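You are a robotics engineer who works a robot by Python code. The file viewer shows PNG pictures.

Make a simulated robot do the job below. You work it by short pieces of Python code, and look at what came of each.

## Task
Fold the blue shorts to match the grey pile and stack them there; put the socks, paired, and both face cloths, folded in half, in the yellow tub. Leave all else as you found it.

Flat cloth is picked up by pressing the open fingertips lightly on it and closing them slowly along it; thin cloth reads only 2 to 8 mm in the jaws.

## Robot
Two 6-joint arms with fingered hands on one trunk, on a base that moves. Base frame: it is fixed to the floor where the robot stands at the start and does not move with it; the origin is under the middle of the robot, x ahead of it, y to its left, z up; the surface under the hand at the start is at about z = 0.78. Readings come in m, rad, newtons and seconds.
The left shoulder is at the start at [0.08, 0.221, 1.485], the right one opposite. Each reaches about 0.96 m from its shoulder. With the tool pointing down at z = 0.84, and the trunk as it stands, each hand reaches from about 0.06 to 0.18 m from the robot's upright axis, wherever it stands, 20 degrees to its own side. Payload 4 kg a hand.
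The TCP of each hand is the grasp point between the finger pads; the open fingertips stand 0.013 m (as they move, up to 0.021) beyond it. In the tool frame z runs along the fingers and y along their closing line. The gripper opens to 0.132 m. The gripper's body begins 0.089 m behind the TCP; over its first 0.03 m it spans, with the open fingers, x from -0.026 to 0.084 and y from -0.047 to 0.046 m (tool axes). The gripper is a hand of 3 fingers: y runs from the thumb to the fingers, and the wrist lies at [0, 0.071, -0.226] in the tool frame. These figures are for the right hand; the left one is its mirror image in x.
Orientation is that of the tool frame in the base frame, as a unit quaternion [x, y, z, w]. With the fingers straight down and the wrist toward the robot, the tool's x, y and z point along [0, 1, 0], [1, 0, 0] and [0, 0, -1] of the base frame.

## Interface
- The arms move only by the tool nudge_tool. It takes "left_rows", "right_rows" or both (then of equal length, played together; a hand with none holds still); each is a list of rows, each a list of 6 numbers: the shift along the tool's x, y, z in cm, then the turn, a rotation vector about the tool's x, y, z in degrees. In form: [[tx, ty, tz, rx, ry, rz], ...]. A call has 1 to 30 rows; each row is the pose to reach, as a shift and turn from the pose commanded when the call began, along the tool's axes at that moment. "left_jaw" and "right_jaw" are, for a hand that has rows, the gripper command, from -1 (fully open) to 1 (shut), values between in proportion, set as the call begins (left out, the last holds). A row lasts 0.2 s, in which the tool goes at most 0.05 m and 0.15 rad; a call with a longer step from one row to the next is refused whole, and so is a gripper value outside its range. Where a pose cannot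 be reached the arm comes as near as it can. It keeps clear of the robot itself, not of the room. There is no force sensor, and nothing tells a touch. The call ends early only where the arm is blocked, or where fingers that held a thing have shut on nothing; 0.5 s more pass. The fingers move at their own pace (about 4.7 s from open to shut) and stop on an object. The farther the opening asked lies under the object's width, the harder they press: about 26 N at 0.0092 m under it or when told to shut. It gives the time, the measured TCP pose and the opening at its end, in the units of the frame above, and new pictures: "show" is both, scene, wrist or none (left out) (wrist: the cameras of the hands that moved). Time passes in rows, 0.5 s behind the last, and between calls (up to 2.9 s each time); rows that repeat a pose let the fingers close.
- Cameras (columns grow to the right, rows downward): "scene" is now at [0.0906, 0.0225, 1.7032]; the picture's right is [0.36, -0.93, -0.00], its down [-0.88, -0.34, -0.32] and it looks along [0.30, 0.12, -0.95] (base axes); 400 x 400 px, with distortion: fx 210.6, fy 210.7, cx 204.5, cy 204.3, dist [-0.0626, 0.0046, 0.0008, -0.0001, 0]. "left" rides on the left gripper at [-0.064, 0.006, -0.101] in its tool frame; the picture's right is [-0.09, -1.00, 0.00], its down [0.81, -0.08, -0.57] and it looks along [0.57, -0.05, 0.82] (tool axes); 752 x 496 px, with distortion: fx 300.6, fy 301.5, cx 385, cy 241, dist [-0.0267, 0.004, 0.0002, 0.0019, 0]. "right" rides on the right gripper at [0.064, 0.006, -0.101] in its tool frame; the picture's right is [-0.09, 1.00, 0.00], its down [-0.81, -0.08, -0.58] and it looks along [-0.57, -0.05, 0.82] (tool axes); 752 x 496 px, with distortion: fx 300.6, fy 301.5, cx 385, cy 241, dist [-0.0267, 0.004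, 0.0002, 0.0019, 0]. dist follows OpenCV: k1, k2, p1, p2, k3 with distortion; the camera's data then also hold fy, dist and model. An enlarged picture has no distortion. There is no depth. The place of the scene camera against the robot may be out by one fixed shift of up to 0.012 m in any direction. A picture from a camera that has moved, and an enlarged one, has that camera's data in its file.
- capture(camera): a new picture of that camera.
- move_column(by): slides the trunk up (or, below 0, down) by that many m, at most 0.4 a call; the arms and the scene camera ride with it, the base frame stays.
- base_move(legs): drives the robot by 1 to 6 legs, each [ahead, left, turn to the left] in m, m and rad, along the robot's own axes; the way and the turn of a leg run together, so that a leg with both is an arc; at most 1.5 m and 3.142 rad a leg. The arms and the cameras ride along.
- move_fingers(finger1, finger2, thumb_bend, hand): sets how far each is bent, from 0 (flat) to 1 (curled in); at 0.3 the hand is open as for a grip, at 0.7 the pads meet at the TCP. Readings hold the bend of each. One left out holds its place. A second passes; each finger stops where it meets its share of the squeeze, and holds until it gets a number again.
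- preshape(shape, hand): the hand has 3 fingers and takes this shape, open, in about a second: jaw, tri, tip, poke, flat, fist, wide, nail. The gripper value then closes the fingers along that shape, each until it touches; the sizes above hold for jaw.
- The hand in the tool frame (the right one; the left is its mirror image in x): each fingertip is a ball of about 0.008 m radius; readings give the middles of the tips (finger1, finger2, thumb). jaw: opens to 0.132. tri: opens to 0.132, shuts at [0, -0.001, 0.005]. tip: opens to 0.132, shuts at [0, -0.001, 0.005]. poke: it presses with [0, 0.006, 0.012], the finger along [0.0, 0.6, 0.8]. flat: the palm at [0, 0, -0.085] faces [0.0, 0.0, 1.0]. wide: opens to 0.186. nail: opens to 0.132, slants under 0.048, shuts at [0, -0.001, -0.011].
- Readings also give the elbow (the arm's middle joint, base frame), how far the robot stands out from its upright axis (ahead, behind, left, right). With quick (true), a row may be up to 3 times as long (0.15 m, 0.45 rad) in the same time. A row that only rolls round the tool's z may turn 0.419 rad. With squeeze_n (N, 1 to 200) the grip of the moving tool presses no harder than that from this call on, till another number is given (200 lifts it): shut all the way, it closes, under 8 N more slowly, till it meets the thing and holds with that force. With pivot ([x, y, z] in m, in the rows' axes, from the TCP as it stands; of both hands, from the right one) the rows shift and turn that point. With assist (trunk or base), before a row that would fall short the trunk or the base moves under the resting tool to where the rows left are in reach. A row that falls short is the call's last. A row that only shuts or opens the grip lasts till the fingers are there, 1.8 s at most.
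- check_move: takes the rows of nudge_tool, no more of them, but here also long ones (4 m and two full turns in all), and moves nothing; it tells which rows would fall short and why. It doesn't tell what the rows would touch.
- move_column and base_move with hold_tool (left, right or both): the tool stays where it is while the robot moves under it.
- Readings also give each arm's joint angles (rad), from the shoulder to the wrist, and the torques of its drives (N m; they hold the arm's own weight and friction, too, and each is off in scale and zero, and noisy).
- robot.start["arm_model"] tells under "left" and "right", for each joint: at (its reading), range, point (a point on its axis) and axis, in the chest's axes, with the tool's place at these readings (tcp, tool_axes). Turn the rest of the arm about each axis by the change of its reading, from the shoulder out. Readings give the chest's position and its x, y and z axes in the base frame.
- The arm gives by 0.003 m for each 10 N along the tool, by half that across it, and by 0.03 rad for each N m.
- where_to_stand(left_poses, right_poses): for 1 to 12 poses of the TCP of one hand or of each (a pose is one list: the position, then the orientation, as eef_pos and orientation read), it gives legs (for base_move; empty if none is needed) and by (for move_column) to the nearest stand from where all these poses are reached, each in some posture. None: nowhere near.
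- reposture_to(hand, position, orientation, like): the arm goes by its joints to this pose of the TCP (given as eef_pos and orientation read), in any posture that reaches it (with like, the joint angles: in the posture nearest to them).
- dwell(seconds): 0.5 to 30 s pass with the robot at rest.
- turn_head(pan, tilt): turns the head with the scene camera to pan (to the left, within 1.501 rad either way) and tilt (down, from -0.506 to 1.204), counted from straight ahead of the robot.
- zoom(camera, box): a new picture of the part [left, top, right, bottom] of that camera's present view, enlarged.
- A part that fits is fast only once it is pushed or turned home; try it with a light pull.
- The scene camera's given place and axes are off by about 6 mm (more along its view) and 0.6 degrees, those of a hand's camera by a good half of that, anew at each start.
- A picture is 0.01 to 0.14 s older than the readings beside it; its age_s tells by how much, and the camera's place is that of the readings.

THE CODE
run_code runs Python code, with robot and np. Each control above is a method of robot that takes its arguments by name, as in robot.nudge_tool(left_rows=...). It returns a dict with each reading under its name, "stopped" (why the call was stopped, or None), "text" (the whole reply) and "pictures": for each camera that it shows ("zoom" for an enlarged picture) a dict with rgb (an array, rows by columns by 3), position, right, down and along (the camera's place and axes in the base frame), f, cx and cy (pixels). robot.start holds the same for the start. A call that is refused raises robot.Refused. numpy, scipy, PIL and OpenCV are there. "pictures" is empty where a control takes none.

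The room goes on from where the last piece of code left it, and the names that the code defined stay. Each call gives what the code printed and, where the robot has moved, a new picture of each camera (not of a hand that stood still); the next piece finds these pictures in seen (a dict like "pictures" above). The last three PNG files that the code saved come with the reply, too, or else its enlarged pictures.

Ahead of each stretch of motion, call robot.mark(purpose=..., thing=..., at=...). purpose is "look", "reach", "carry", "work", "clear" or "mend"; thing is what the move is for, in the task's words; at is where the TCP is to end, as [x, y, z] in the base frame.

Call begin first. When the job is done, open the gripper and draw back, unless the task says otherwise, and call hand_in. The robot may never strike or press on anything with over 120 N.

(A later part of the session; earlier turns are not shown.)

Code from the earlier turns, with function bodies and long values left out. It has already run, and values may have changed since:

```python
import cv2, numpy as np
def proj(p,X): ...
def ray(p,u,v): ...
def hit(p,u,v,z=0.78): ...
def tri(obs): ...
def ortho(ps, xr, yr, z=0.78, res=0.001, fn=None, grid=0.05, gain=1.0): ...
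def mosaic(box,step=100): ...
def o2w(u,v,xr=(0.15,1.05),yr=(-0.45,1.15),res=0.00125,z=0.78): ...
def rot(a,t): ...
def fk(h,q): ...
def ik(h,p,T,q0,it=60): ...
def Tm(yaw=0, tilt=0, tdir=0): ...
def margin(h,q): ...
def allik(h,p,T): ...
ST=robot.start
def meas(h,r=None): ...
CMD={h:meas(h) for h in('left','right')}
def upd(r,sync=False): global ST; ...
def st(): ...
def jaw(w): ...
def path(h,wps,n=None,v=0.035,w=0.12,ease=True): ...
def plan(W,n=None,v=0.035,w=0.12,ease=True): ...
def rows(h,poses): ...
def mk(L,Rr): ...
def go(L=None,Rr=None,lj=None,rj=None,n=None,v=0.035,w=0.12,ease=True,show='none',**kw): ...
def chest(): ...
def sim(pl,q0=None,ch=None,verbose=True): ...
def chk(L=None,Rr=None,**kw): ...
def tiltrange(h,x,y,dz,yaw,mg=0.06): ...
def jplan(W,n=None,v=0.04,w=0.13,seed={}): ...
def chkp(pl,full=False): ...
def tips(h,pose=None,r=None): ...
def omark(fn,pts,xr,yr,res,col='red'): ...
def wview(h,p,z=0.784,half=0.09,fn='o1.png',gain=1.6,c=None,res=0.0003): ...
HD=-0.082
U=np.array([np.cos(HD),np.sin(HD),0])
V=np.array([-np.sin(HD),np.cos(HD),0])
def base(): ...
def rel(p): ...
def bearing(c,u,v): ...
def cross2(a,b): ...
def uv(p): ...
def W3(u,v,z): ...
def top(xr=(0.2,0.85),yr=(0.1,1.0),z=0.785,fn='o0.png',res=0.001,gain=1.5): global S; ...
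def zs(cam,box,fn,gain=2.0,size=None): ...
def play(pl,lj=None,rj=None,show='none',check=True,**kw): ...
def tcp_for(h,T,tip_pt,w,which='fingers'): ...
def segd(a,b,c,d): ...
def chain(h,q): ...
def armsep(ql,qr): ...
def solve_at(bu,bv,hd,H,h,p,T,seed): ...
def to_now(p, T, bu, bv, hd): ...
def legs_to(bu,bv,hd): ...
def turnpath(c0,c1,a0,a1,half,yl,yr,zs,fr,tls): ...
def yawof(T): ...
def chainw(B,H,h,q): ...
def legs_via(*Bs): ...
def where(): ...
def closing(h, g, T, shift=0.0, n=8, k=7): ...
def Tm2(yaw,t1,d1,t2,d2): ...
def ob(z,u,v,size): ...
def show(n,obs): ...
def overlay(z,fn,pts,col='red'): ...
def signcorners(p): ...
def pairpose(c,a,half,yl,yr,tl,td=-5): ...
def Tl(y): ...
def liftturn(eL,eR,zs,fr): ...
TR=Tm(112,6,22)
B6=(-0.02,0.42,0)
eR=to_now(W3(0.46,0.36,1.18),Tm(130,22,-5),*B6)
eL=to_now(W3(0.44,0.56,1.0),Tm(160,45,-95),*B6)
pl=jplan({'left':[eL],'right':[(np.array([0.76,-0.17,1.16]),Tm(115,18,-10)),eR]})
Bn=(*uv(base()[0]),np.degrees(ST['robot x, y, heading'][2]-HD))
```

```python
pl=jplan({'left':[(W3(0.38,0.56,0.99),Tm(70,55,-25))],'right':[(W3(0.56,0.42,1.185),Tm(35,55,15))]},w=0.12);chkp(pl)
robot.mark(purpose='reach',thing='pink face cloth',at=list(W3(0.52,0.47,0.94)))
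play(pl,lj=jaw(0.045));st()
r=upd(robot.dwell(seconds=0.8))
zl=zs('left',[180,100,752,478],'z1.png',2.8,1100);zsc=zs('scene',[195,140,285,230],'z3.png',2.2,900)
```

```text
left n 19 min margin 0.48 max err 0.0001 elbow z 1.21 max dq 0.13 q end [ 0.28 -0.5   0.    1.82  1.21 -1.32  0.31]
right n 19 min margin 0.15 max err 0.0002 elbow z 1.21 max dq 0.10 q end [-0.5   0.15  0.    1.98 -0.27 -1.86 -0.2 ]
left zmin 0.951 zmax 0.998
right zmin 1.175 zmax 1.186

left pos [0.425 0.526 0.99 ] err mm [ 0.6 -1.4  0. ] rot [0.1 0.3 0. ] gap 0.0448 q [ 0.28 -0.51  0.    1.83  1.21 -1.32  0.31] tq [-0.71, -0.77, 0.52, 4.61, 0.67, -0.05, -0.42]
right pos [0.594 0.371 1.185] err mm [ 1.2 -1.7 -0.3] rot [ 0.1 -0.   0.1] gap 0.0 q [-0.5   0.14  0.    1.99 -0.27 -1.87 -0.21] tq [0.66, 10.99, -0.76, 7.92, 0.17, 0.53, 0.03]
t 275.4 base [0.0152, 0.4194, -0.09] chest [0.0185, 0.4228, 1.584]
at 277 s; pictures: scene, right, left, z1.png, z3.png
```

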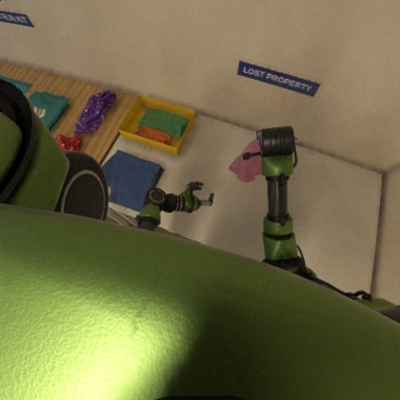

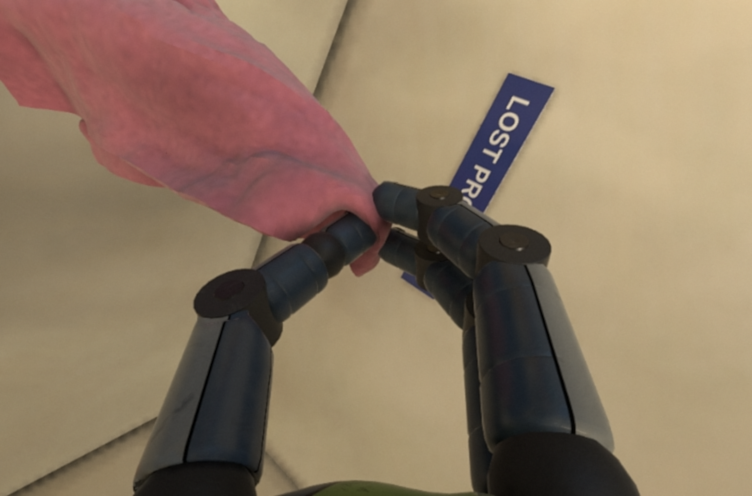

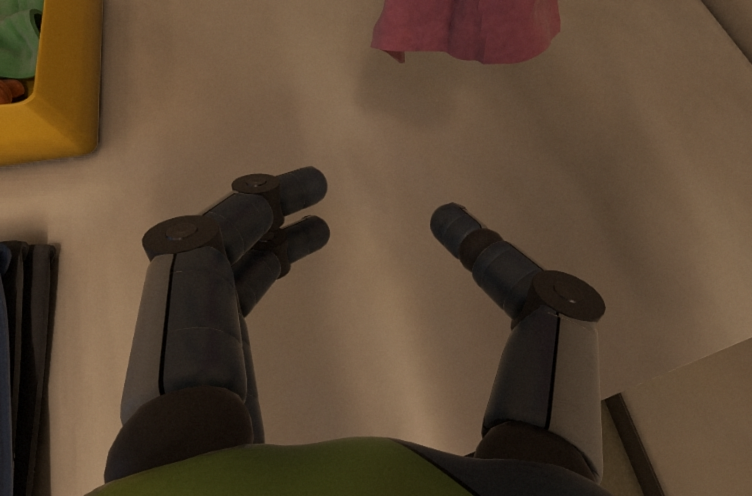

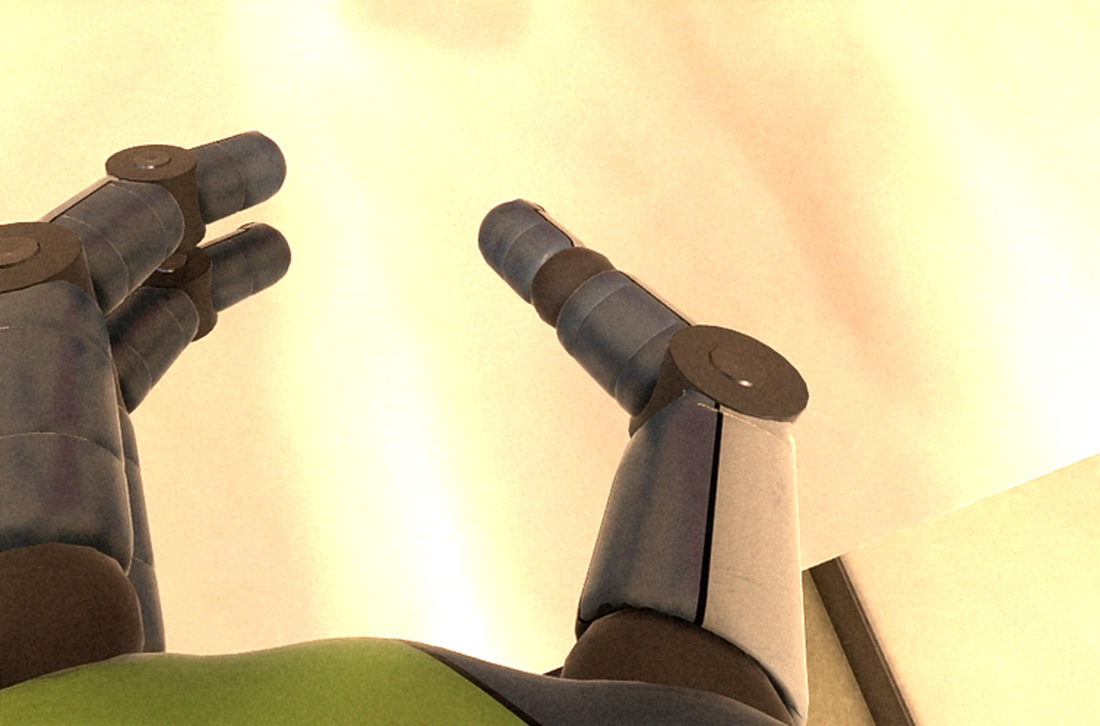

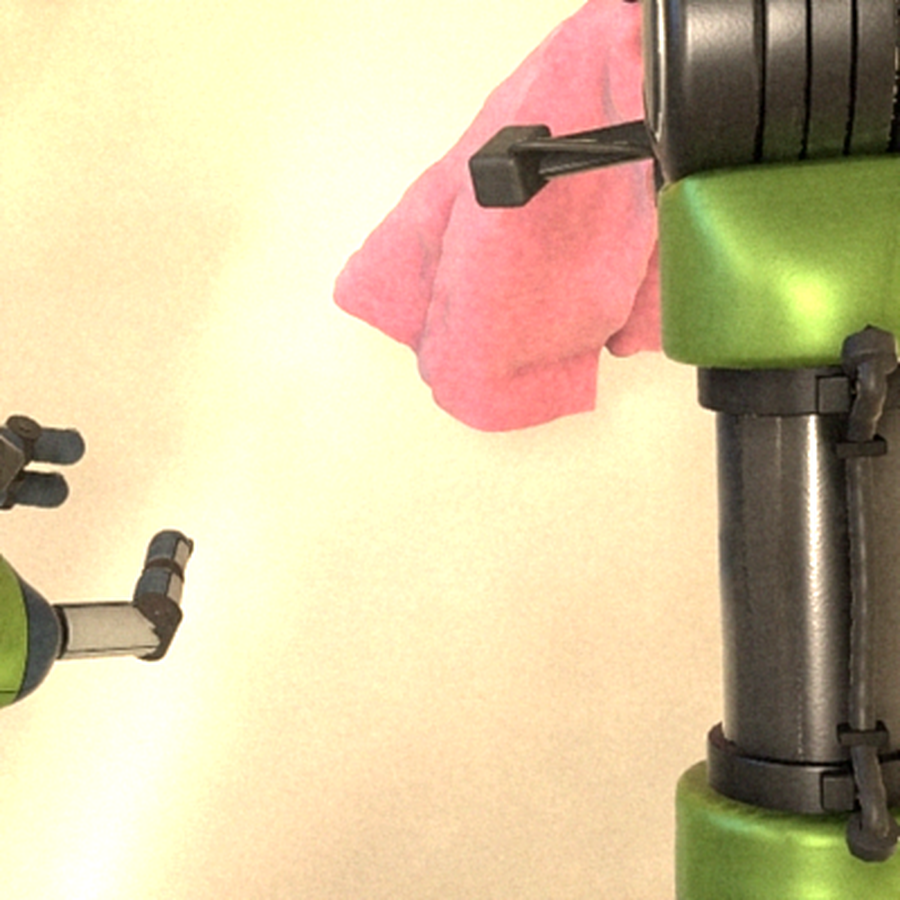

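```python
zl=zs('left',[350,0,590,110],'z1.png',3.0,1100);zr=zs('right',[0,0,260,230],'z2.png',1.9,1100)
show('corner',[ob(zsc,595,410,900),(robot.capture(camera='right')['pictures']['right'],20,107)])
```

```text
corner xyz [0.546 0.335 0.963] uv [0.517 0.378] res mm [0. 0.]
at 277 s; pictures: z1.png, z2.png
```

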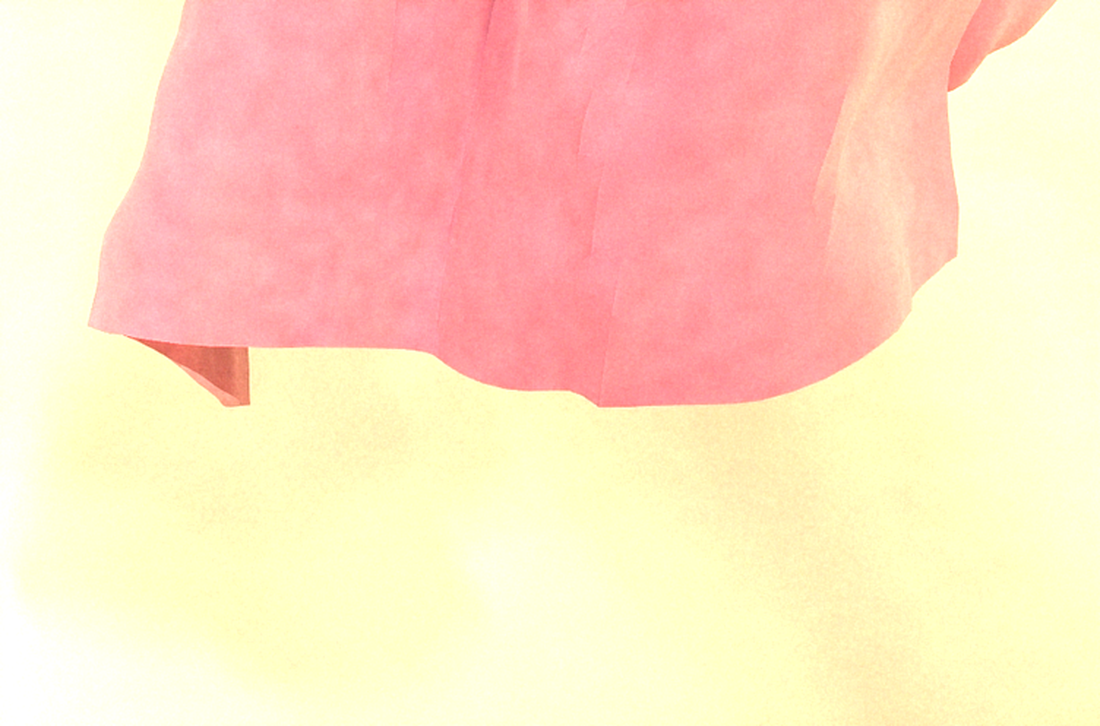

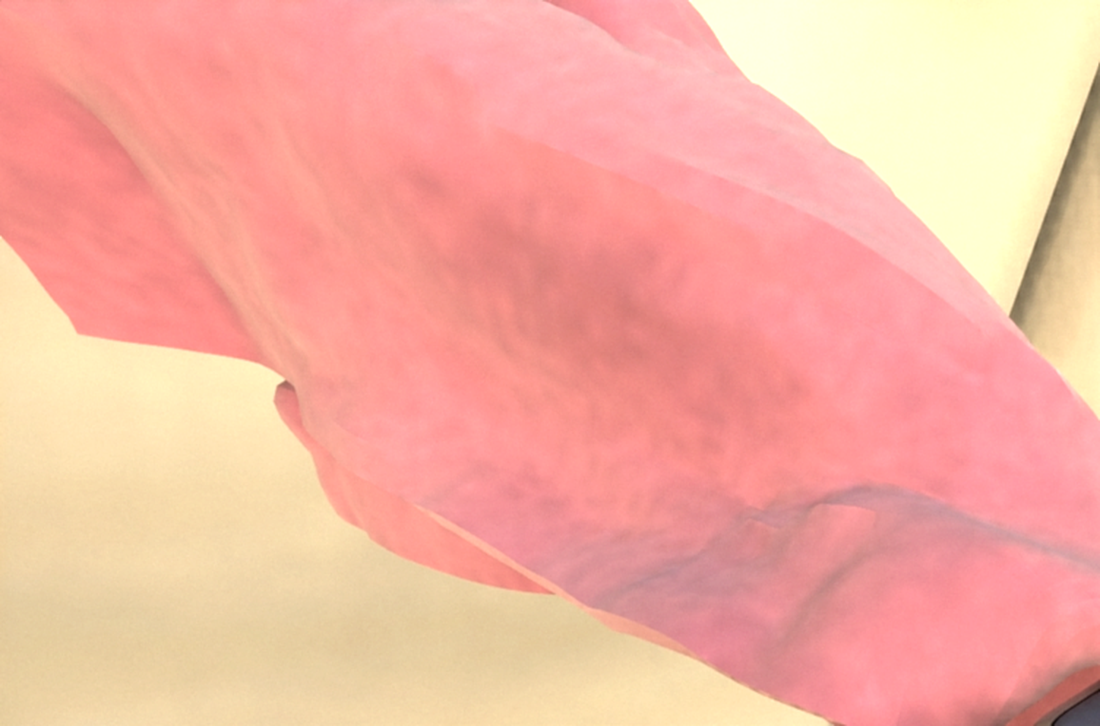

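```python
pl=jplan({'left':[(W3(0.385,0.50,0.985),Tm(75,78,-15))],'right':[(W3(0.57,0.45,1.19),Tm(-50,55,15))]},w=0.13);chkp(pl)
play(pl);st()
zl=zs('left',[250,0,600,231],'z1.png',2.8,1100);zsc=zs('scene',[205,130,285,210],'z3.png',2.0,900)
```

```text
left n 14 min margin 0.64 max err 0.0001 elbow z 1.24 max dq 0.11 q end [-0.27 -0.51  0.    1.55  2.02 -0.69 -0.53]
right n 14 min margin 0.16 max err 0.0001 elbow z 1.22 max dq 0.10 q end [-0.34  0.11  0.    1.95  0.63 -1.47  0.95]
left zmin 0.985 zmax 1.012
right zmin 1.186 zmax 1.191

left pos [0.426 0.465 0.985] err mm [ 1.3 -1.5 -0.3] rot [ 0.   0.2 -0.4] gap 0.0448 q [-0.28 -0.52  0.    1.55  2.02 -0.68 -0.53] tq [-0.66, -1.17, 0.79, 4.44, 0.37, -0.34, -0.43]
right pos [0.606 0.4   1.19 ] err mm [ 1.4 -1.5 -0.2] rot [0.1 0.  0. ] gap 0.0 q [-0.34  0.1   0.    1.96  0.63 -1.47  0.94] tq [0.45, 9.83, -0.69, 6.95, 0.7, 0.91, -0.09]
t 281.0 base [0.0152, 0.4194, -0.09] chest [0.0183, 0.4228, 1.584]
at 282 s; pictures: scene, right, left, z1.png, z3.png
```

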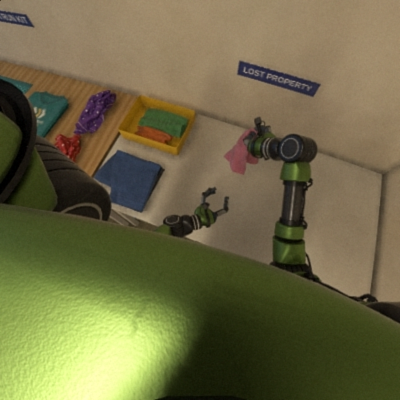

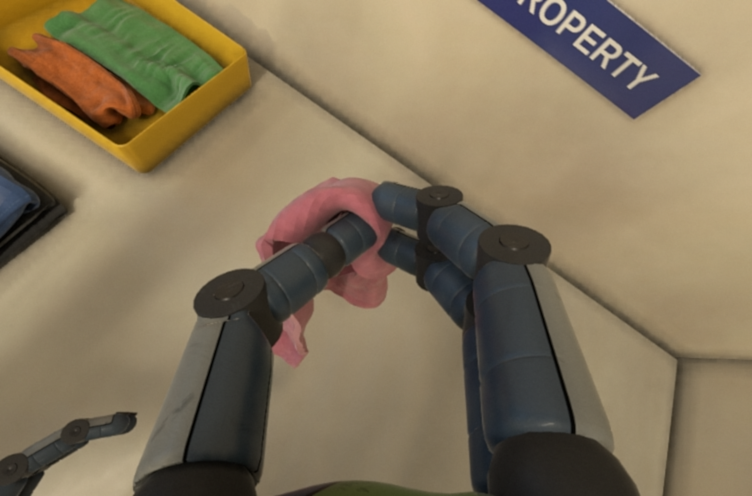

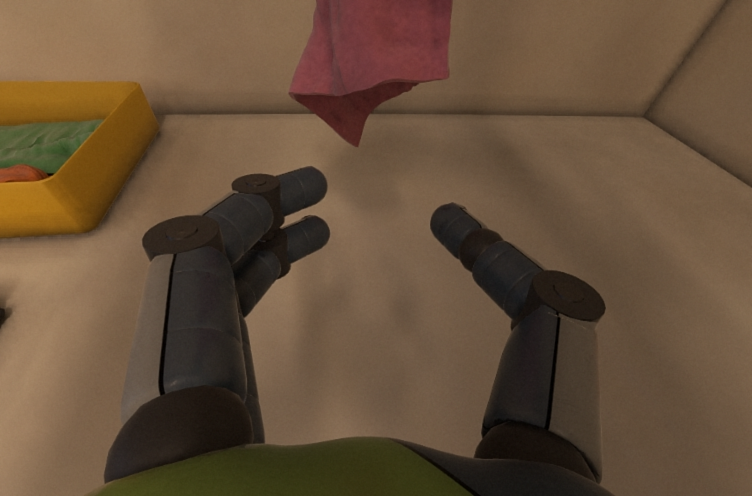

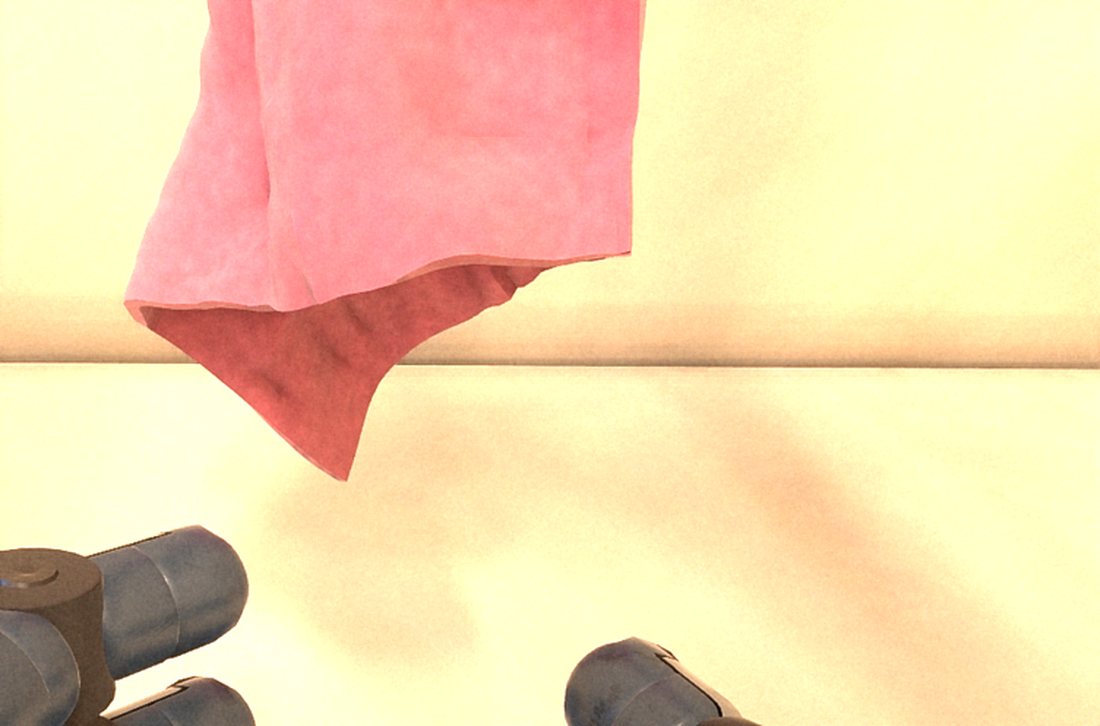

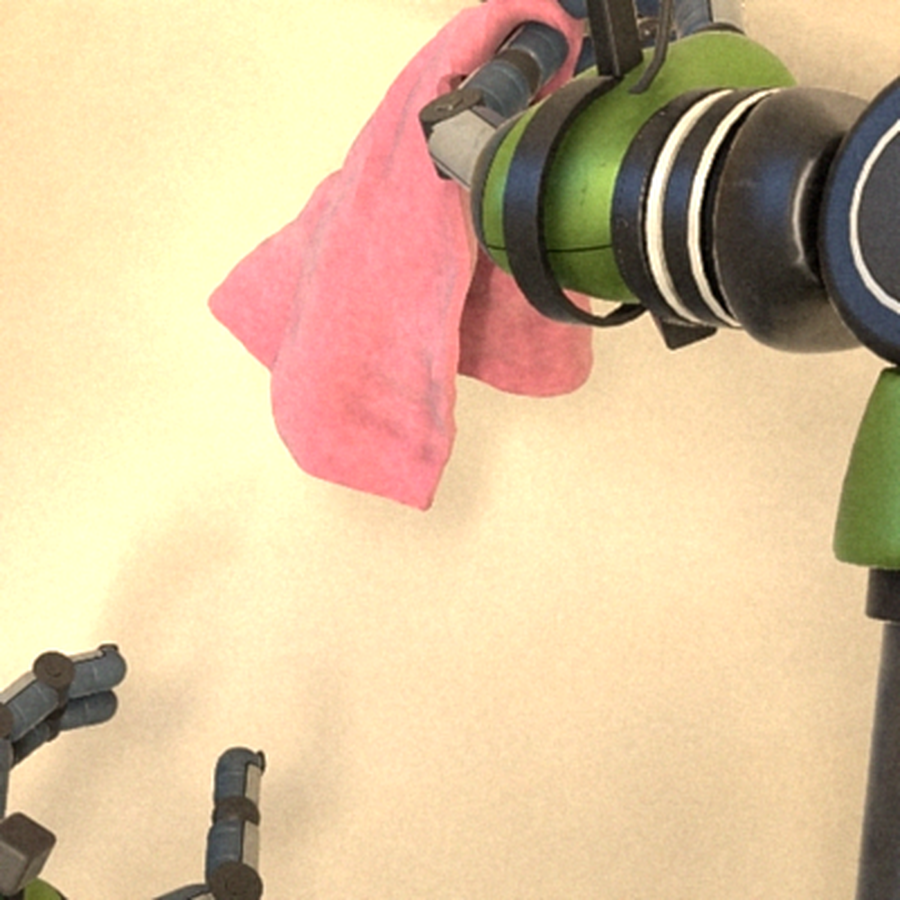

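```python
where()
```

```text
base [-0.019  0.419] -0.5 H 1.584 L [0.385 0.5  ] 0.985 R [0.57 0.45] 1.19
at 282 s; pictures: none, as the robot has not moved
```

```python
zl=zs('left',[230,0,726,496],'o0.png',1.6,1100)
zr=zs('right',[150,150,496,496],'o1.png',1.6,1000)
sc=robot.capture(camera='scene')['pictures']['scene']
q,_=proj(sc,W3(0.55,0.45,1.05));print(q)
zsc=zs('scene',[int(q[0]-60),int(q[1]-60),int(q[0]+60),int(q[1]+60)],'o2.png',1.5,1000)
```

```text
[245.373 159.001]
at 283 s; pictures: o0.png, o1.png, o2.png
```

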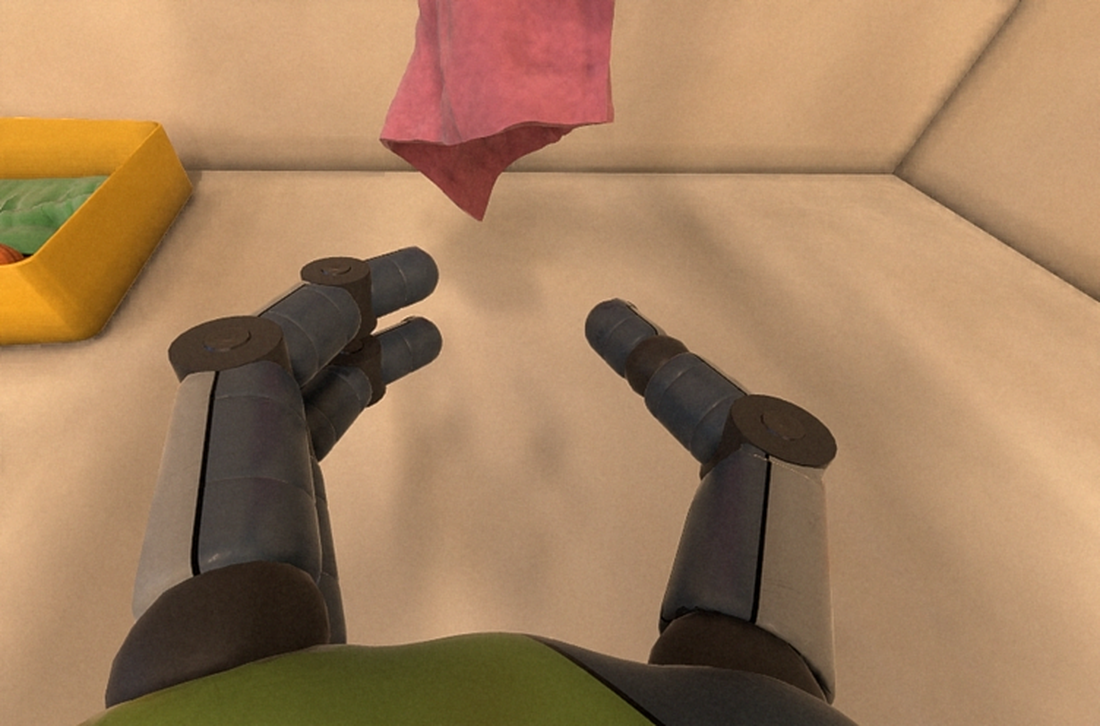

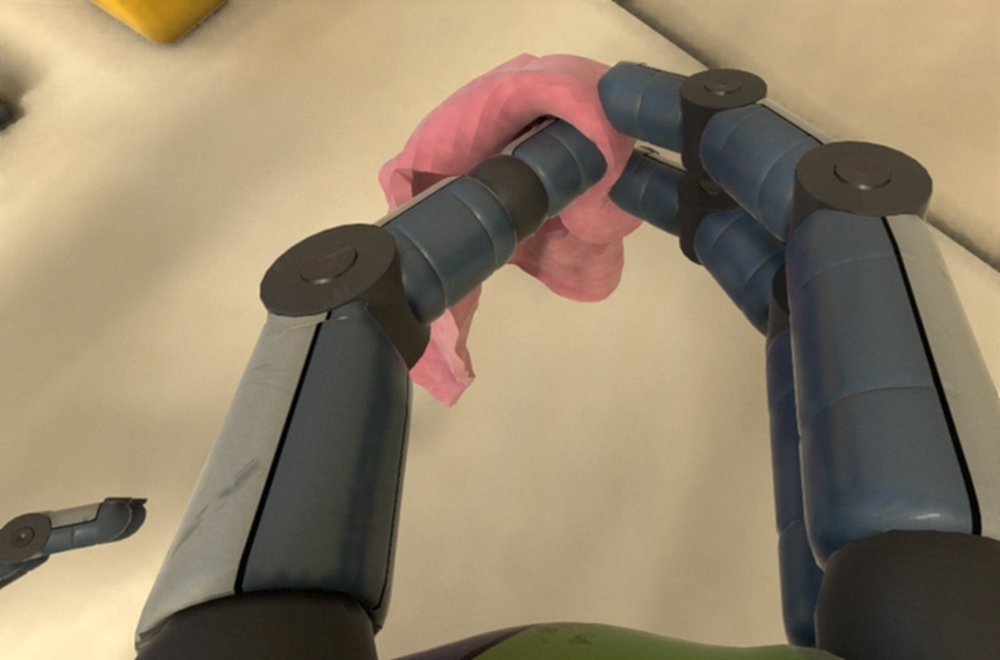

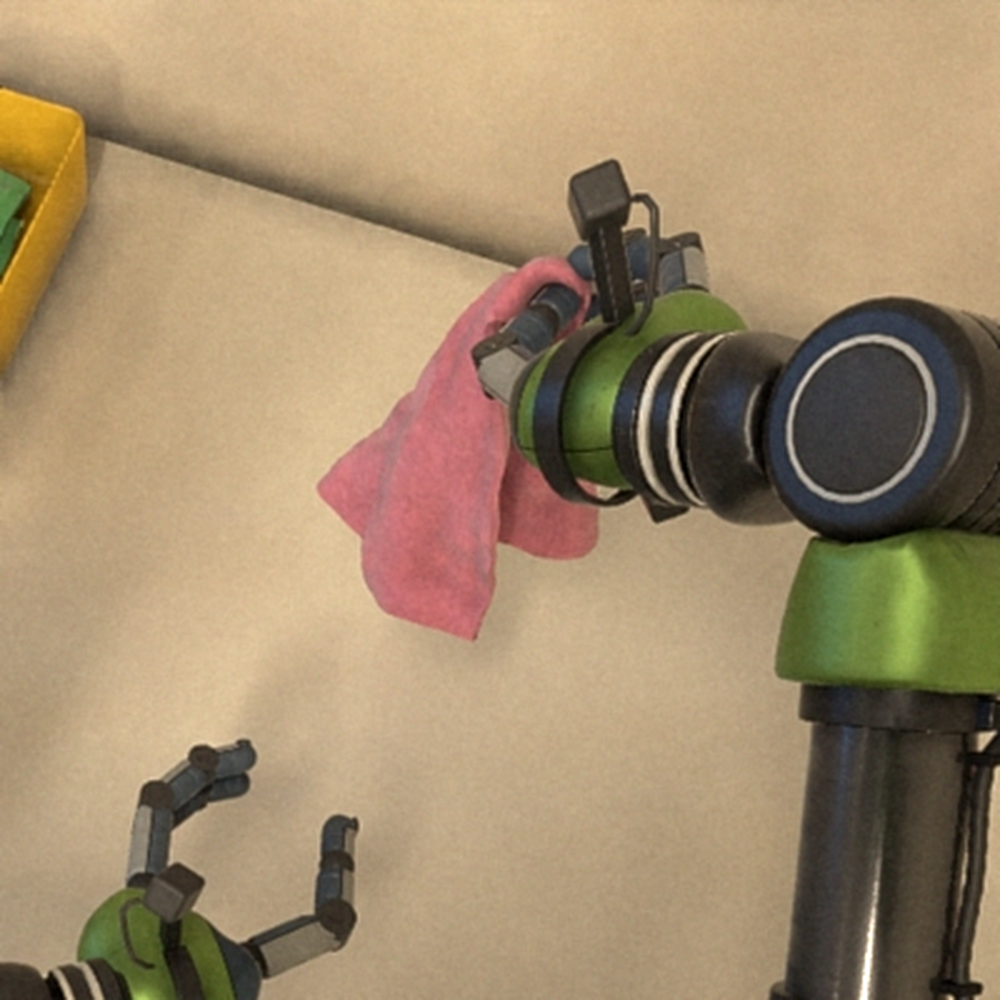

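```python
Cn=show('corner',[ob(zl,613,121,1100),ob(zsc,476,638,1000),ob(zr,452,405,1000)])
show('corner2',[ob(zl,613,121,1100),ob(zsc,476,638,1000)])
show('corner3',[ob(zl,613,121,1100),ob(zr,452,405,1000)])
Lb=show('left pt',[ob(zl,382,140,1100),ob(zsc,319,488,1000)])
# epipolar match for edge points
def epi(o1,z2,size2,poly):
    best=None
    for a,b in zip(poly[:-1],poly[1:]):
        for t in np.linspace(0,1,41):
            q=np.array(a)*(1-t)+np.array(b)*t
            X,e=tri([o1,ob(z2,q[0],q[1],size2)])
            if best is None or e[0]<best[0]:best=(e[0],X,q)
    print('uv',uv(best[1]).round(3),'z %.3f'%best[1][2],'res %.1f'%(best[0]*1000),best[2].round());return best[1]
low=[(476,638),(430,628),(385,610),(367,580),(362,537),(319,488)]
for p_ in [(570,125),(530,122),(490,135),(450,146),(410,142)]: epi(ob(zl,*p_,1100),zsc,1000,low)
up=[(476,638),(492,590),(496,540),(498,480),(507,420)]
for p_ in [(609,80),(611,40),(612,5)]: epi(ob(zl,*p_,1100),zsc,1000,up)
zl2=zs('left',[380,0,620,110],'o0.png',1.8,1100)
zr2=zs('right',[260,280,340,380],'o1.png',1.5,700)
zs2=zs('scene',[222,148,256,180],'o2.png',1.5,800)
```

```text
corner xyz [0.538 0.396 1.003] uv [0.504 0.439] res mm [0.9 2.9 3. ]
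corner2 xyz [0.541 0.394 1.001] uv [0.507 0.437] res mm [0.3 0.3]
corner3 xyz [0.536 0.398 1.003] uv [0.502 0.44 ] res mm [1.4 1.4]
left pt xyz [0.631 0.499 0.958] uv [0.588 0.549] res mm [0.9 0.9]
uv [0.505 0.458] z 0.999 res 0.1 [436. 629.]
uv [0.505 0.476] z 1.000 res 0.0 [402. 617.]
uv [0.517 0.492] z 0.990 res 0.1 [378. 598.]
uv [0.551 0.51 ] z 0.970 res 0.0 [364. 552.]
uv [0.576 0.532] z 0.962 res 0.0 [338. 510.]
uv [0.522 0.437] z 1.013 res 0.1 [488. 601.]
uv [0.526 0.439] z 1.028 res 0.0 [493. 580.]
uv [0.528 0.441] z 1.040 res 0.1 [494. 565.]
at 283 s; pictures: o0.png, o1.png, o2.png
```

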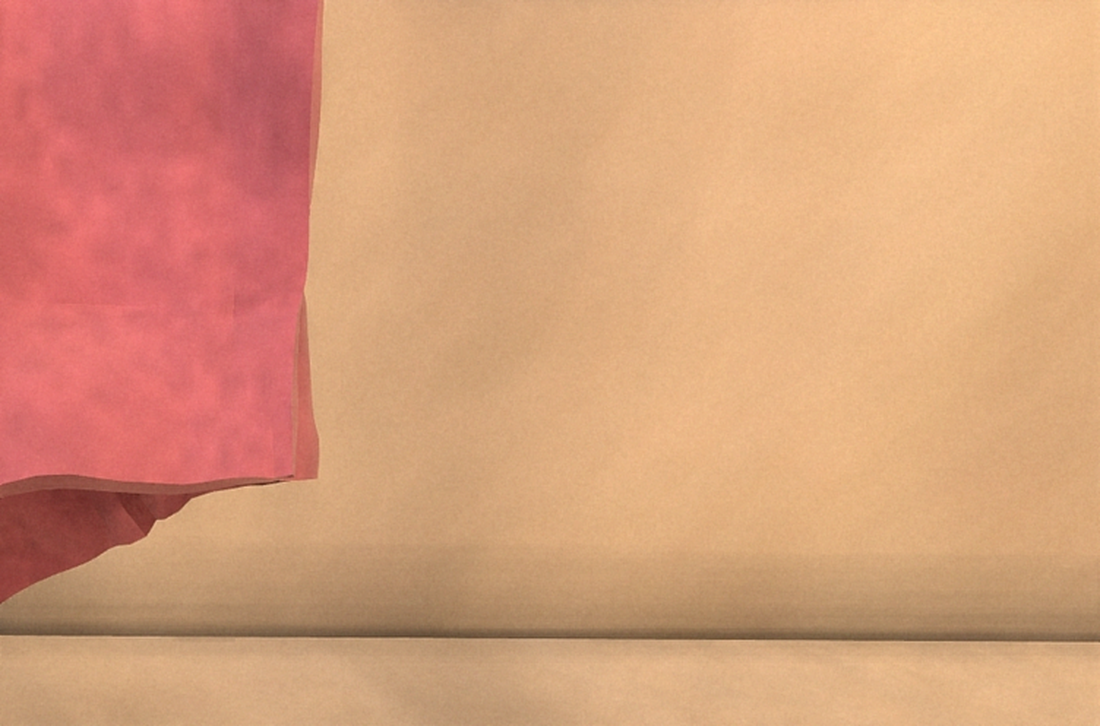

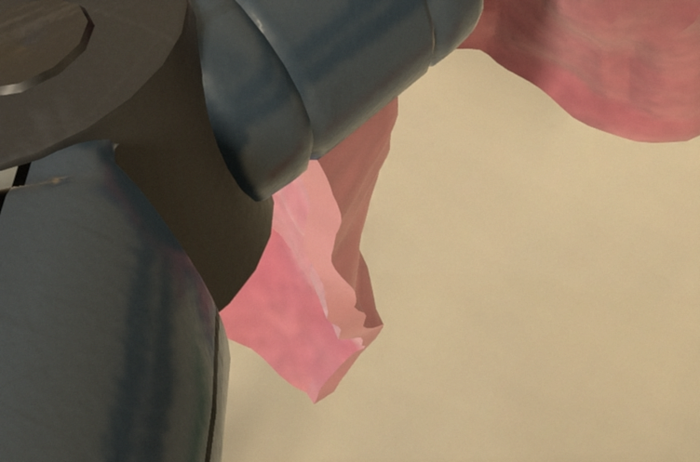

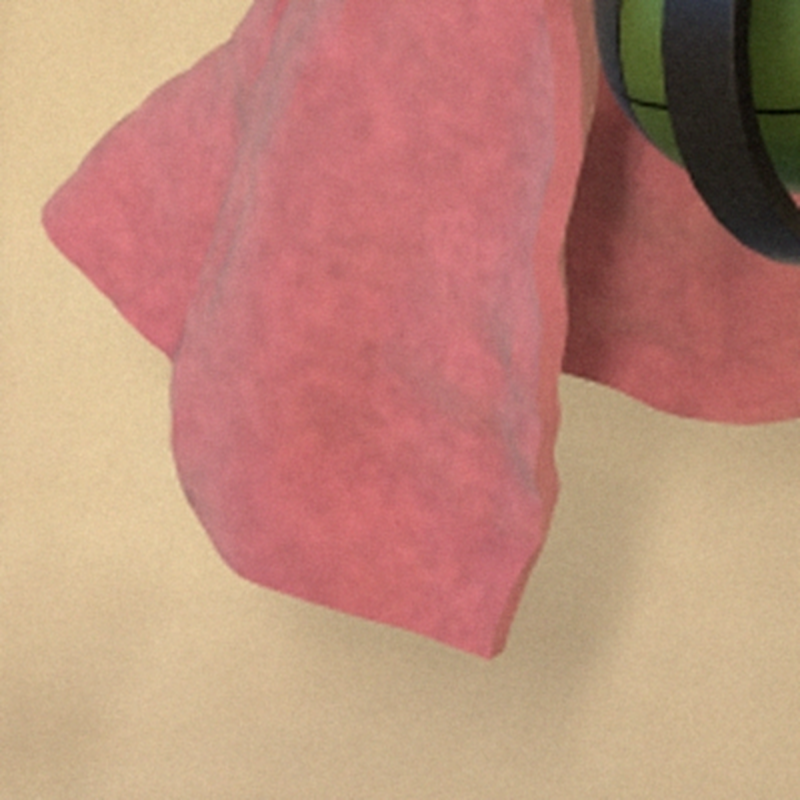

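```python
am=robot.start['arm_model']['left']
print([j['range'] for j in am['joints']] if 'joints' in am else am)
ql=np.array(ST['left_joint angles']);qr=np.array(ST['right_joint angles']);print(ql.round(2),qr.round(2))
c,C=chest()
for z in (1.015,1.1,1.2):
  for yaw,tilt,td in [(0,100,0),(0,115,0),(0,130,0),(-20,115,-20),(-20,130,-20),(0,115,-20),(20,120,-15),(15,120,15),(-40,120,-40)]:
    T=Tm(yaw,tilt,td);p=W3(0.522,0.458,z)
    q,e=ik('left',C.T@(p-c),C.T@T,ql,150)
    print(z,yaw,tilt,td,'e %.3f m %.2f'%(e,margin('left',q)),q.round(2),'sep %.2f'%armsep(q,qr),'y',np.r_[uv(T[:,1]),T[2,1]].round(2),'z',np.r_[uv(T[:,2]),T[2,2]].round(2))
```

```text
{'at': [0.00035, 0.64071, 0.0, 0.98803, -0.00017, -1.82369, 0.0], 'range': [[-1.8675, 1.8675], [-1.15192, 2.16421], [0.0, 0.0], [0.03491, 2.56563], [-2.86234, 2.86234], [-2.00713, 2.00713], [-3.00197, 3.00197]], 'point': [[0.0743, 0.2197, 0.1042], [0.0747, 0.2198, 0.0006], [0.1423, 0.2199, -0.0894], [0.3303, 0.2201, -0.2764], [0.4418, 0.2201, -0.3076], [0.674, 0.2202, -0.2933], [0.6607, 0.2203, -0.362]], 'axis': [[-0.0036, -0.0007, 1.0], [0.0003, -1.0, -0.0007], [0.0, 0.0, 0.0], [0.0003, -1.0, -0.0007], [-0.9981, -0.0003, -0.0616], [0.0004, -1.0, -0.0009], [0.1902, -0.0008, 0.9817]], 'slides': [False, False, False, False, False, False, False], 'tcp': [0.7217, 0.2204, -0.5248], 'tool_axes': [[-0.0003, 1.0, 0.0009], [0.8743, -0.0001, 0.4854], [0.4854, 0.001, -0.8743]]}
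[-0.28 -0.52  0.    1.55  2.02 -0.68 -0.53] [-0.34  0.1   0.    1.96  0.63 -1.47  0.94]
1.015 0 100 0 e 0.000 m 0.92 [-0.72 -0.1   0.    1.28  1.94  0.74 -1.57] sep 0.18 y [-0.17 -0.01  0.98] z [0.98 0.08 0.17]
1.015 0 115 0 e 0.000 m 0.90 [-0.72  0.02  0.    0.94  1.34  0.8  -0.97] sep 0.18 y [-0.42 -0.03  0.91] z [0.9  0.07 0.42]
1.015 0 130 0 e 0.388 m 0.00 [-0.75 -0.08  0.    0.79  2.86 -0.7  -3.  ] sep 0.31 y [-0.64 -0.05  0.77] z [0.76 0.06 0.64]
1.015 -20 115 -20 e 0.122 m 0.00 [-0.46 -0.12  0.    1.08  2.86 -0.3  -3.  ] sep 0.21 y [-0.41  0.11  0.91] z [ 0.87 -0.24  0.42]
1.015 -20 130 -20 e 0.156 m 0.00 [-0.46  0.12  0.    0.53  2.86 -0.87 -3.  ] sep 0.23 y [-0.62  0.17  0.77] z [ 0.74 -0.2   0.64]
1.015 0 115 -20 e 0.003 m 0.00 [-0.38 -0.09  0.    1.04  2.86 -0.4  -2.59] sep 0.18 y [-0.29  0.43  0.85] z [ 0.87 -0.24  0.42]
1.015 20 120 -15 e 0.008 m 0.00 [-0.39  0.01  0.    0.82  2.86 -0.68 -2.43] sep 0.18 y [-0.3   0.64  0.71] z [ 0.85 -0.15  0.5 ]
1.015 15 120 15 e 0.000 m 0.38 [-0.82  0.32  0.    0.42  1.39  1.17 -0.74] sep 0.18 y [-0.47 -0.17  0.87] z [0.82 0.29 0.5 ]
1.015 -40 120 -40 e 0.000 m 0.43 [-0.18 -0.    0.    0.88  2.38 -0.64 -2.57] sep 0.18 y [-0.41  0.29  0.87] z [ 0.71 -0.5   0.5 ]
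1.1 0 100 0 e 0.000 m 0.94 [-0.72 -0.18  0.    1.63 -0.97 -0.86  1.25] sep 0.10 y [-0.17 -0.01  0.98] z [0.98 0.08 0.17]
1.1 0 115 0 e 0.000 m 1.03 [-0.72 -0.12  0.    1.39  1.64  0.78 -1.4 ] sep 0.10 y [-0.42 -0.03  0.91] z [0.9  0.07 0.42]
1.1 0 130 0 e 0.000 m 1.03 [-0.69 -0.    0.    1.06  1.11  0.9  -0.9 ] sep 0.10 y [-0.64 -0.05  0.77] z [0.76 0.06 0.64]
1.1 -20 115 -20 e 0.000 m 0.92 [-0.48 -0.23  0.    1.48  1.36  0.21 -1.29] sep 0.10 y [-0.41  0.11  0.91] z [ 0.87 -0.24  0.42]
1.1 -20 130 -20 e 0.129 m 0.00 [-0.45 -0.13  0.    1.18  2.86 -0.47 -3.  ] sep 0.15 y [-0.62  0.17  0.77] z [ 0.74 -0.2   0.64]
1.1 0 115 -20 e 0.000 m 0.54 [-0.38 -0.23  0.    1.47  2.33 -0.14 -2.03] sep 0.10 y [-0.29  0.43  0.85] z [ 0.87 -0.24  0.42]
1.1 20 120 -15 e 0.000 m 0.18 [-0.39 -0.18  0.    1.34  2.69 -0.37 -2.2 ] sep 0.10 y [-0.3   0.64  0.71] z [ 0.85 -0.15  0.5 ]
1.1 15 120 15 e 0.000 m 0.88 [-0.82  0.05  0.    1.14  1.59  1.13 -1.23] sep 0.10 y [-0.47 -0.17  0.87] z [0.82 0.29 0.5 ]
1.1 -40 120 -40 e 0.000 m 0.91 [-0.18 -0.17  0.    1.37  1.95 -0.46 -2.07] sep 0.10 y [-0.41  0.29  0.87] z [ 0.71 -0.5   0.5 ]
1.2 0 100 0 e 0.000 m 0.62 [-0.72 -0.2   0.    1.94 -0.81 -1.04  0.97] sep 0.03 y [-0.17 -0.01  0.98] z [0.98 0.08 0.17]
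1.2 0 115 0 e 0.000 m 0.81 [-0.72 -0.2   0.    1.76  1.92  0.84 -1.8 ] sep 0.03 y [-0.42 -0.03  0.91] z [0.9  0.07 0.42]
1.2 0 130 0 e 0.000 m 1.02 [-0.69 -0.13  0.    1.52  1.39  0.79 -1.32] sep 0.03 y [-0.64 -0.05  0.77] z [0.76 0.06 0.64]
1.2 -20 115 -20 e 0.000 m 0.72 [-0.48 -0.3   0.    1.85 -0.71 -0.32  0.74] sep 0.03 y [-0.41  0.11  0.91] z [ 0.87 -0.24  0.42]
1.2 -20 130 -20 e 0.000 m 0.92 [-0.46 -0.23  0.    1.61  0.83  0.27 -0.81] sep 0.03 y [-0.62  0.17  0.77] z [ 0.74 -0.2   0.64]
1.2 0 115 -20 e 0.000 m 0.73 [-0.38 -0.31  0.    1.84  0.5  -0.22 -0.19] sep 0.03 y [-0.29  0.43  0.85] z [ 0.87 -0.24  0.42]
1.2 20 120 -15 e 0.000 m 0.83 [-0.39 -0.28  0.    1.73  1.8  -0.16 -1.3 ] sep 0.03 y [-0.3   0.64  0.71] z [ 0.85 -0.15  0.5 ]
1.2 15 120 15 e 0.000 m 0.85 [-0.82 -0.05  0.    1.55  1.74  1.16 -1.58] sep 0.03 y [-0.47 -0.17  0.87] z [0.82 0.29 0.5 ]
1.2 -40 120 -40 e 0.000 m 0.81 [-0.18 -0.26  0.    1.75  1.32 -0.44 -1.37] sep 0.03 y [-0.41  0.29  0.87] z [ 0.71 -0.5   0.5 ]
at 283 s; pictures: none, as the robot has not moved
```

```python
show('c',[ob(zl2,293,477,1100),ob(zr2,316,402,700),ob(zs2,493,658,800)])
show('v1',[ob(zl2,303,290,1100),ob(zr2,366,345,700),ob(zs2,548,500,800)])
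show('v1b',[ob(zl2,319,478,1100),ob(zr2,383,325,700)])
show('v1c',[ob(zl2,319,440,1100),ob(zr2,383,325,700),ob(zs2,558,487,800)])
for p_ in [(383,325),(360,250),(390,140)]:
    epi(ob(zr2,*p_,700),zl2,1100,[(318,478),(319,440),(305,295),(318,150),(324,0)])
    epi(ob(zr2,*p_,700),zs2,800,[(502,655),(530,570),(558,487),(566,340),(580,180),(598,100)])
for k in ('left','right'):
    p_=robot.capture(camera=k)['pictures'][k];print(k,uv(p_['position']).round(3),p_['position'][2].round(3))
print(uv(sc['position']),sc['position'][2])
```

```text
c xyz [0.536 0.398 1.002] uv [0.502 0.44 ] res mm [1.9 2.4 3.8]
v1 xyz [0.553 0.396 1.024] uv [0.518 0.44 ] res mm [3.  4.8 6.1]
v1b xyz [0.551 0.392 0.997] uv [0.517 0.436] res mm [3.7 3.7]
v1c xyz [0.559 0.391 1.007] uv [0.525 0.436] res mm [ 7.9  7.6 11.6]
uv [0.518 0.441] z 1.027 res 0.0 [310. 237.]
uv [0.519 0.443] z 1.083 res 0.0 [566. 347.]
uv [0.525 0.448] z 1.051 res 4.4 [324.   0.]
uv [0.523 0.452] z 1.145 res 0.4 [598. 100.]
uv [0.54  0.449] z 1.050 res 10.3 [324.   0.]
uv [0.536 0.454] z 1.127 res 2.5 [598. 100.]
left [0.305 0.52 ] 1.069
right [0.519 0.454] 1.298
[0.068 0.444] 1.8021
at 283 s; pictures: none, as the robot has not moved
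```

```python
pR,TR=CMD['right']
Cn=W3(0.503,0.439,1.002)
for dv in (0.0,0.08):
 for dz in (0,0.06):
  for dR in (-30,-45,-60):
    M=rot([0,0,1],np.radians(dR));p1=pR+dv*V+[0,0,dz];T1=M@TR
    q1,e1=ik('right',C.T@(p1-c),C.T@T1,qr,150)
    g=p1+M@(Cn+0.018*V+0.012*U+[0,0,0.02]-pR)
    for off in (0,15):
      hd_=90+np.degrees(HD)+dR-off
      T=Tm(hd_+90,80,hd_)
      best=None
      for sd in (ql,np.array([-0.7,-0.3,0,1.5,2.0,1.2,0]),np.array([-0.7,-0.3,0,1.5,-1.2,-1.2,0]),np.array([-0.7,-0.3,0,1.5,-1.2,-1.2,2])):
        q,e=ik('left',C.T@(g-c),C.T@T,sd,150)
        if e<1e-3: print(dv,dz,dR,off,'R e %.3f m %.2f'%(e1,margin('right',q1)),q1.round(2),'| L m %.2f'%margin('left',q),q.round(2),'sep %.2f'%armsep(q,q1));break
      else: print(dv,dz,dR,off,'no L')
```

```text
0.0 0 -30 0 R e 0.000 m 0.62 [-0.58  0.11  0.    1.95  0.11 -1.22  1.58] | L m 0.86 [-0.82  0.26  0.    0.9   1.54  1.14  0.5 ] sep 0.17
0.0 0 -30 15 R e 0.000 m 0.62 [-0.58  0.11  0.    1.95  0.11 -1.22  1.58] | L m 1.07 [-0.8   0.06  0.    1.16  1.46  0.88  0.45] sep 0.18
0.0 0 -45 0 R e 0.000 m 0.70 [-0.67  0.17  0.    1.87 -0.17 -1.21  1.92] | L m 1.11 [-0.76  0.06  0.    1.16  1.44  0.84  0.46] sep 0.17
0.0 0 -45 15 R e 0.000 m 0.70 [-0.67  0.17  0.    1.87 -0.17 -1.21  1.92] | L m 1.07 [-0.67 -0.08  0.    1.32  1.25  0.52  0.55] sep 0.18
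0.0 0 -60 0 R e 0.000 m 0.74 [-0.74  0.27  0.    1.74 -0.42 -1.27  2.23] | L m 1.08 [-0.63 -0.07  0.    1.31  1.21  0.48  0.58] sep 0.17
0.0 0 -60 15 R e 0.000 m 0.74 [-0.74  0.27  0.    1.74 -0.42 -1.27  2.23] | L m 0.99 [-0.47 -0.17  0.    1.4   0.15  0.2   1.55] sep 0.18
0.0 0.06 -30 0 R e 0.000 m 0.52 [-0.58  0.19  0.    2.05  0.11 -1.39  1.6 ] | L m 0.86 [-0.82  0.17  0.    1.21  1.64  1.15  0.26] sep 0.17
0.0 0.06 -30 15 R e 0.000 m 0.52 [-0.58  0.19  0.    2.05  0.11 -1.39  1.6 ] | L m 1.07 [-0.8   0.    0.    1.42  1.62  0.87  0.2 ] sep 0.18
0.0 0.06 -45 0 R e 0.000 m 0.60 [-0.67  0.24  0.    1.97 -0.17 -1.38  1.89] | L m 1.11 [-0.76  0.    0.    1.42  1.62  0.83  0.19] sep 0.17
0.0 0.06 -45 15 R e 0.000 m 0.60 [-0.67  0.24  0.    1.97 -0.17 -1.38  1.89] | L m 1.00 [-0.67 -0.14  0.    1.57  1.59  0.49  0.17] sep 0.18
0.0 0.06 -60 0 R e 0.000 m 0.59 [-0.74  0.33  0.    1.84 -0.4  -1.42  2.16] | L m 1.01 [-0.63 -0.13  0.    1.55  1.58  0.45  0.17] sep 0.17
0.0 0.06 -60 15 R e 0.000 m 0.59 [-0.74  0.33  0.    1.84 -0.4  -1.42  2.16] | L m 0.93 [-0.47 -0.22  0.    1.64  1.05  0.03  0.64] sep 0.18
0.08 0 -30 0 R e 0.000 m 0.78 [-0.73  0.23  0.    1.79 -0.01 -1.18  1.72] | L m 1.00 [-0.67  0.08  0.    1.14  1.51  1.01  0.44] sep 0.17
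0.08 0 -30 15 R e 0.000 m 0.78 [-0.73  0.23  0.    1.79 -0.01 -1.18  1.72] | L m 1.07 [-0.62 -0.08  0.    1.32  1.39  0.71  0.46] sep 0.18
0.08 0 -45 0 R e 0.000 m 0.82 [-0.8   0.31  0.    1.68 -0.28 -1.19  2.06] | L m 1.08 [-0.58 -0.07  0.    1.31  1.37  0.67  0.48] sep 0.17
0.08 0 -45 15 R e 0.000 m 0.82 [-0.8   0.31  0.    1.68 -0.28 -1.19  2.06] | L m 0.96 [-0.44 -0.2   0.    1.43  0.94  0.33  0.8 ] sep 0.18
0.08 0 -60 0 R e 0.000 m 0.64 [-0.85  0.41  0.    1.52 -0.5  -1.25  2.36] | L m 0.98 [-0.4  -0.17  0.    1.41  0.86  0.29  0.88] sep 0.17
0.08 0 -60 15 R e 0.000 m 0.64 [-0.85  0.41  0.    1.52 -0.5  -1.25  2.36] | L m 0.62 [-0.19 -0.23  0.    1.46  2.24 -0.32 -0.62] sep 0.18
0.08 0.06 -30 0 R e 0.000 m 0.67 [-0.73  0.3   0.    1.89 -0.01 -1.34  1.72] | L m 1.00 [-0.67  0.02  0.    1.4   1.64  1.01  0.21] sep 0.17
0.08 0.06 -30 15 R e 0.000 m 0.67 [-0.73  0.3   0.    1.89 -0.01 -1.34  1.72] | L m 1.00 [-0.62 -0.14  0.    1.56  1.61  0.7   0.18] sep 0.18
0.08 0.06 -45 0 R e 0.000 m 0.67 [-0.8   0.37  0.    1.78 -0.27 -1.34  2.01] | L m 1.01 [-0.57 -0.13  0.    1.56  1.61  0.65  0.17] sep 0.17
0.08 0.06 -45 15 R e 0.000 m 0.67 [-0.8   0.37  0.    1.78 -0.27 -1.34  2.01] | L m 0.90 [-0.44 -0.25  0.    1.67  1.51  0.26  0.22] sep 0.18
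0.08 0.06 -60 0 R e 0.000 m 0.62 [-0.85  0.47  0.    1.62 -0.49 -1.39  2.28] | L m 0.92 [-0.4  -0.23  0.    1.65  1.5   0.22  0.21] sep 0.17
0.08 0.06 -60 15 R e 0.000 m 0.62 [-0.85  0.47  0.    1.62 -0.49 -1.39  2.28] | L m 0.86 [-0.19 -0.29  0.    1.7   1.67 -0.25 -0.02] sep 0.18
at 283 s; pictures: none, as the robot has not moved
```

```python
def Tyz(y,z):
    z=np.array(z,float);z/=np.linalg.norm(z);y=np.array(y,float);y-=z*(y@z);y/=np.linalg.norm(y);return np.c_[np.cross(y,z),y,z]
def D3(a,b,c_): return a*U+b*V+np.array([0,0,c_])
for hd_ in (60,68,75):
  for el in (-12,0):
    a=np.radians(hd_);e_=np.radians(el)
    T=Tyz(D3(-0.93,0,0.36),D3(np.cos(a)*np.cos(e_),np.sin(a)*np.cos(e_),np.sin(e_)))
    g=W3(0.515,0.459,1.022)-0.005*T[:,2]
    for nm,p_ in (('g',g),('pre',g-0.055*T[:,2])):
        q,e=ik('left',C.T@(p_-c),C.T@T,np.array([-0.82,0.26,0,0.9,1.54,1.14,0.5]),150)
        print(hd_,el,nm,'e %.3f m %.2f'%(e,margin('left',q)),q.round(2),'sep %.2f'%armsep(q,qr),'elbow',[np.r_[uv(C@x+c),(C@x+c)[2]].round(2) for x in chain('left',q)[1:4]])
```

```text
60 -12 g e 0.000 m 0.87 [-0.87  0.25  0.    1.01  1.83  1.13  0.09] sep 0.17 elbow [array([0.14, 0.54, 1.23]), array([0.35, 0.3 , 1.09]), array([0.41, 0.32, 1.07])]
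60 -12 pre e 0.000 m 0.77 [-0.98  0.31  0.    0.96  1.86  1.24  0.1 ] sep 0.14 elbow [array([0.14, 0.52, 1.24]), array([0.32, 0.25, 1.1 ]), array([0.38, 0.28, 1.08])]
60 0 g e 0.000 m 0.67 [-0.89  0.36  0.    0.71  1.68  1.2   0.11] sep 0.18 elbow [array([0.17, 0.51, 1.25]), array([0.34, 0.29, 1.05]), array([0.41, 0.32, 1.03])]
60 0 pre e 0.000 m 0.46 [-1.    0.49  0.    0.5   1.7   1.28  0.21] sep 0.14 elbow [array([0.17, 0.47, 1.27]), array([0.32, 0.24, 1.05]), array([0.38, 0.27, 1.03])]
68 -12 g e 0.000 m 0.77 [-0.86  0.37  0.    0.83  1.84  1.24  0.17] sep 0.16 elbow [array([0.17, 0.51, 1.25]), array([0.37, 0.28, 1.09]), array([0.43, 0.31, 1.07])]
68 -12 pre e 0.000 m 0.69 [-0.96  0.46  0.    0.72  1.87  1.32  0.22] sep 0.12 elbow [array([0.18, 0.48, 1.27]), array([0.35, 0.23, 1.1 ]), array([0.41, 0.26, 1.08])]
68 0 g e 0.000 m 0.18 [-0.88  0.63  0.    0.21  1.66  1.28  0.38] sep 0.13 elbow [array([0.22, 0.45, 1.3 ]), array([0.37, 0.27, 1.05]), array([0.43, 0.3 , 1.03])]
68 0 pre e 0.024 m 0.07 [-0.97  0.71  0.    0.1   1.71  1.34  0.42] sep 0.09 elbow [array([0.21, 0.42, 1.33]), array([0.34, 0.23, 1.06]), array([0.4 , 0.26, 1.05])]
75 -12 g e 0.000 m 0.59 [-0.85  0.5   0.    0.63  1.86  1.31  0.27] sep 0.14 elbow [array([0.2 , 0.48, 1.27]), array([0.39, 0.26, 1.09]), array([0.45, 0.3 , 1.07])]
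75 -12 pre e 0.000 m 0.24 [-0.93  0.71  0.    0.27  1.86  1.34  0.43] sep 0.07 elbow [array([0.22, 0.42, 1.33]), array([0.38, 0.21, 1.1 ]), array([0.43, 0.25, 1.08])]
75 0 g e 0.024 m 0.07 [-0.86  0.71  0.    0.1   1.71  1.35  0.44] sep 0.11 elbow [array([0.24, 0.43, 1.33]), array([0.38, 0.26, 1.06]), array([0.44, 0.3 , 1.05])]
75 0 pre e 0.046 m 0.07 [-0.95  0.74  0.    0.1   1.78  1.41  0.41] sep 0.08 elbow [array([0.22, 0.41, 1.33]), array([0.36, 0.23, 1.08]), array([0.41, 0.27, 1.06])]
at 283 s; pictures: none, as the robot has not moved
```

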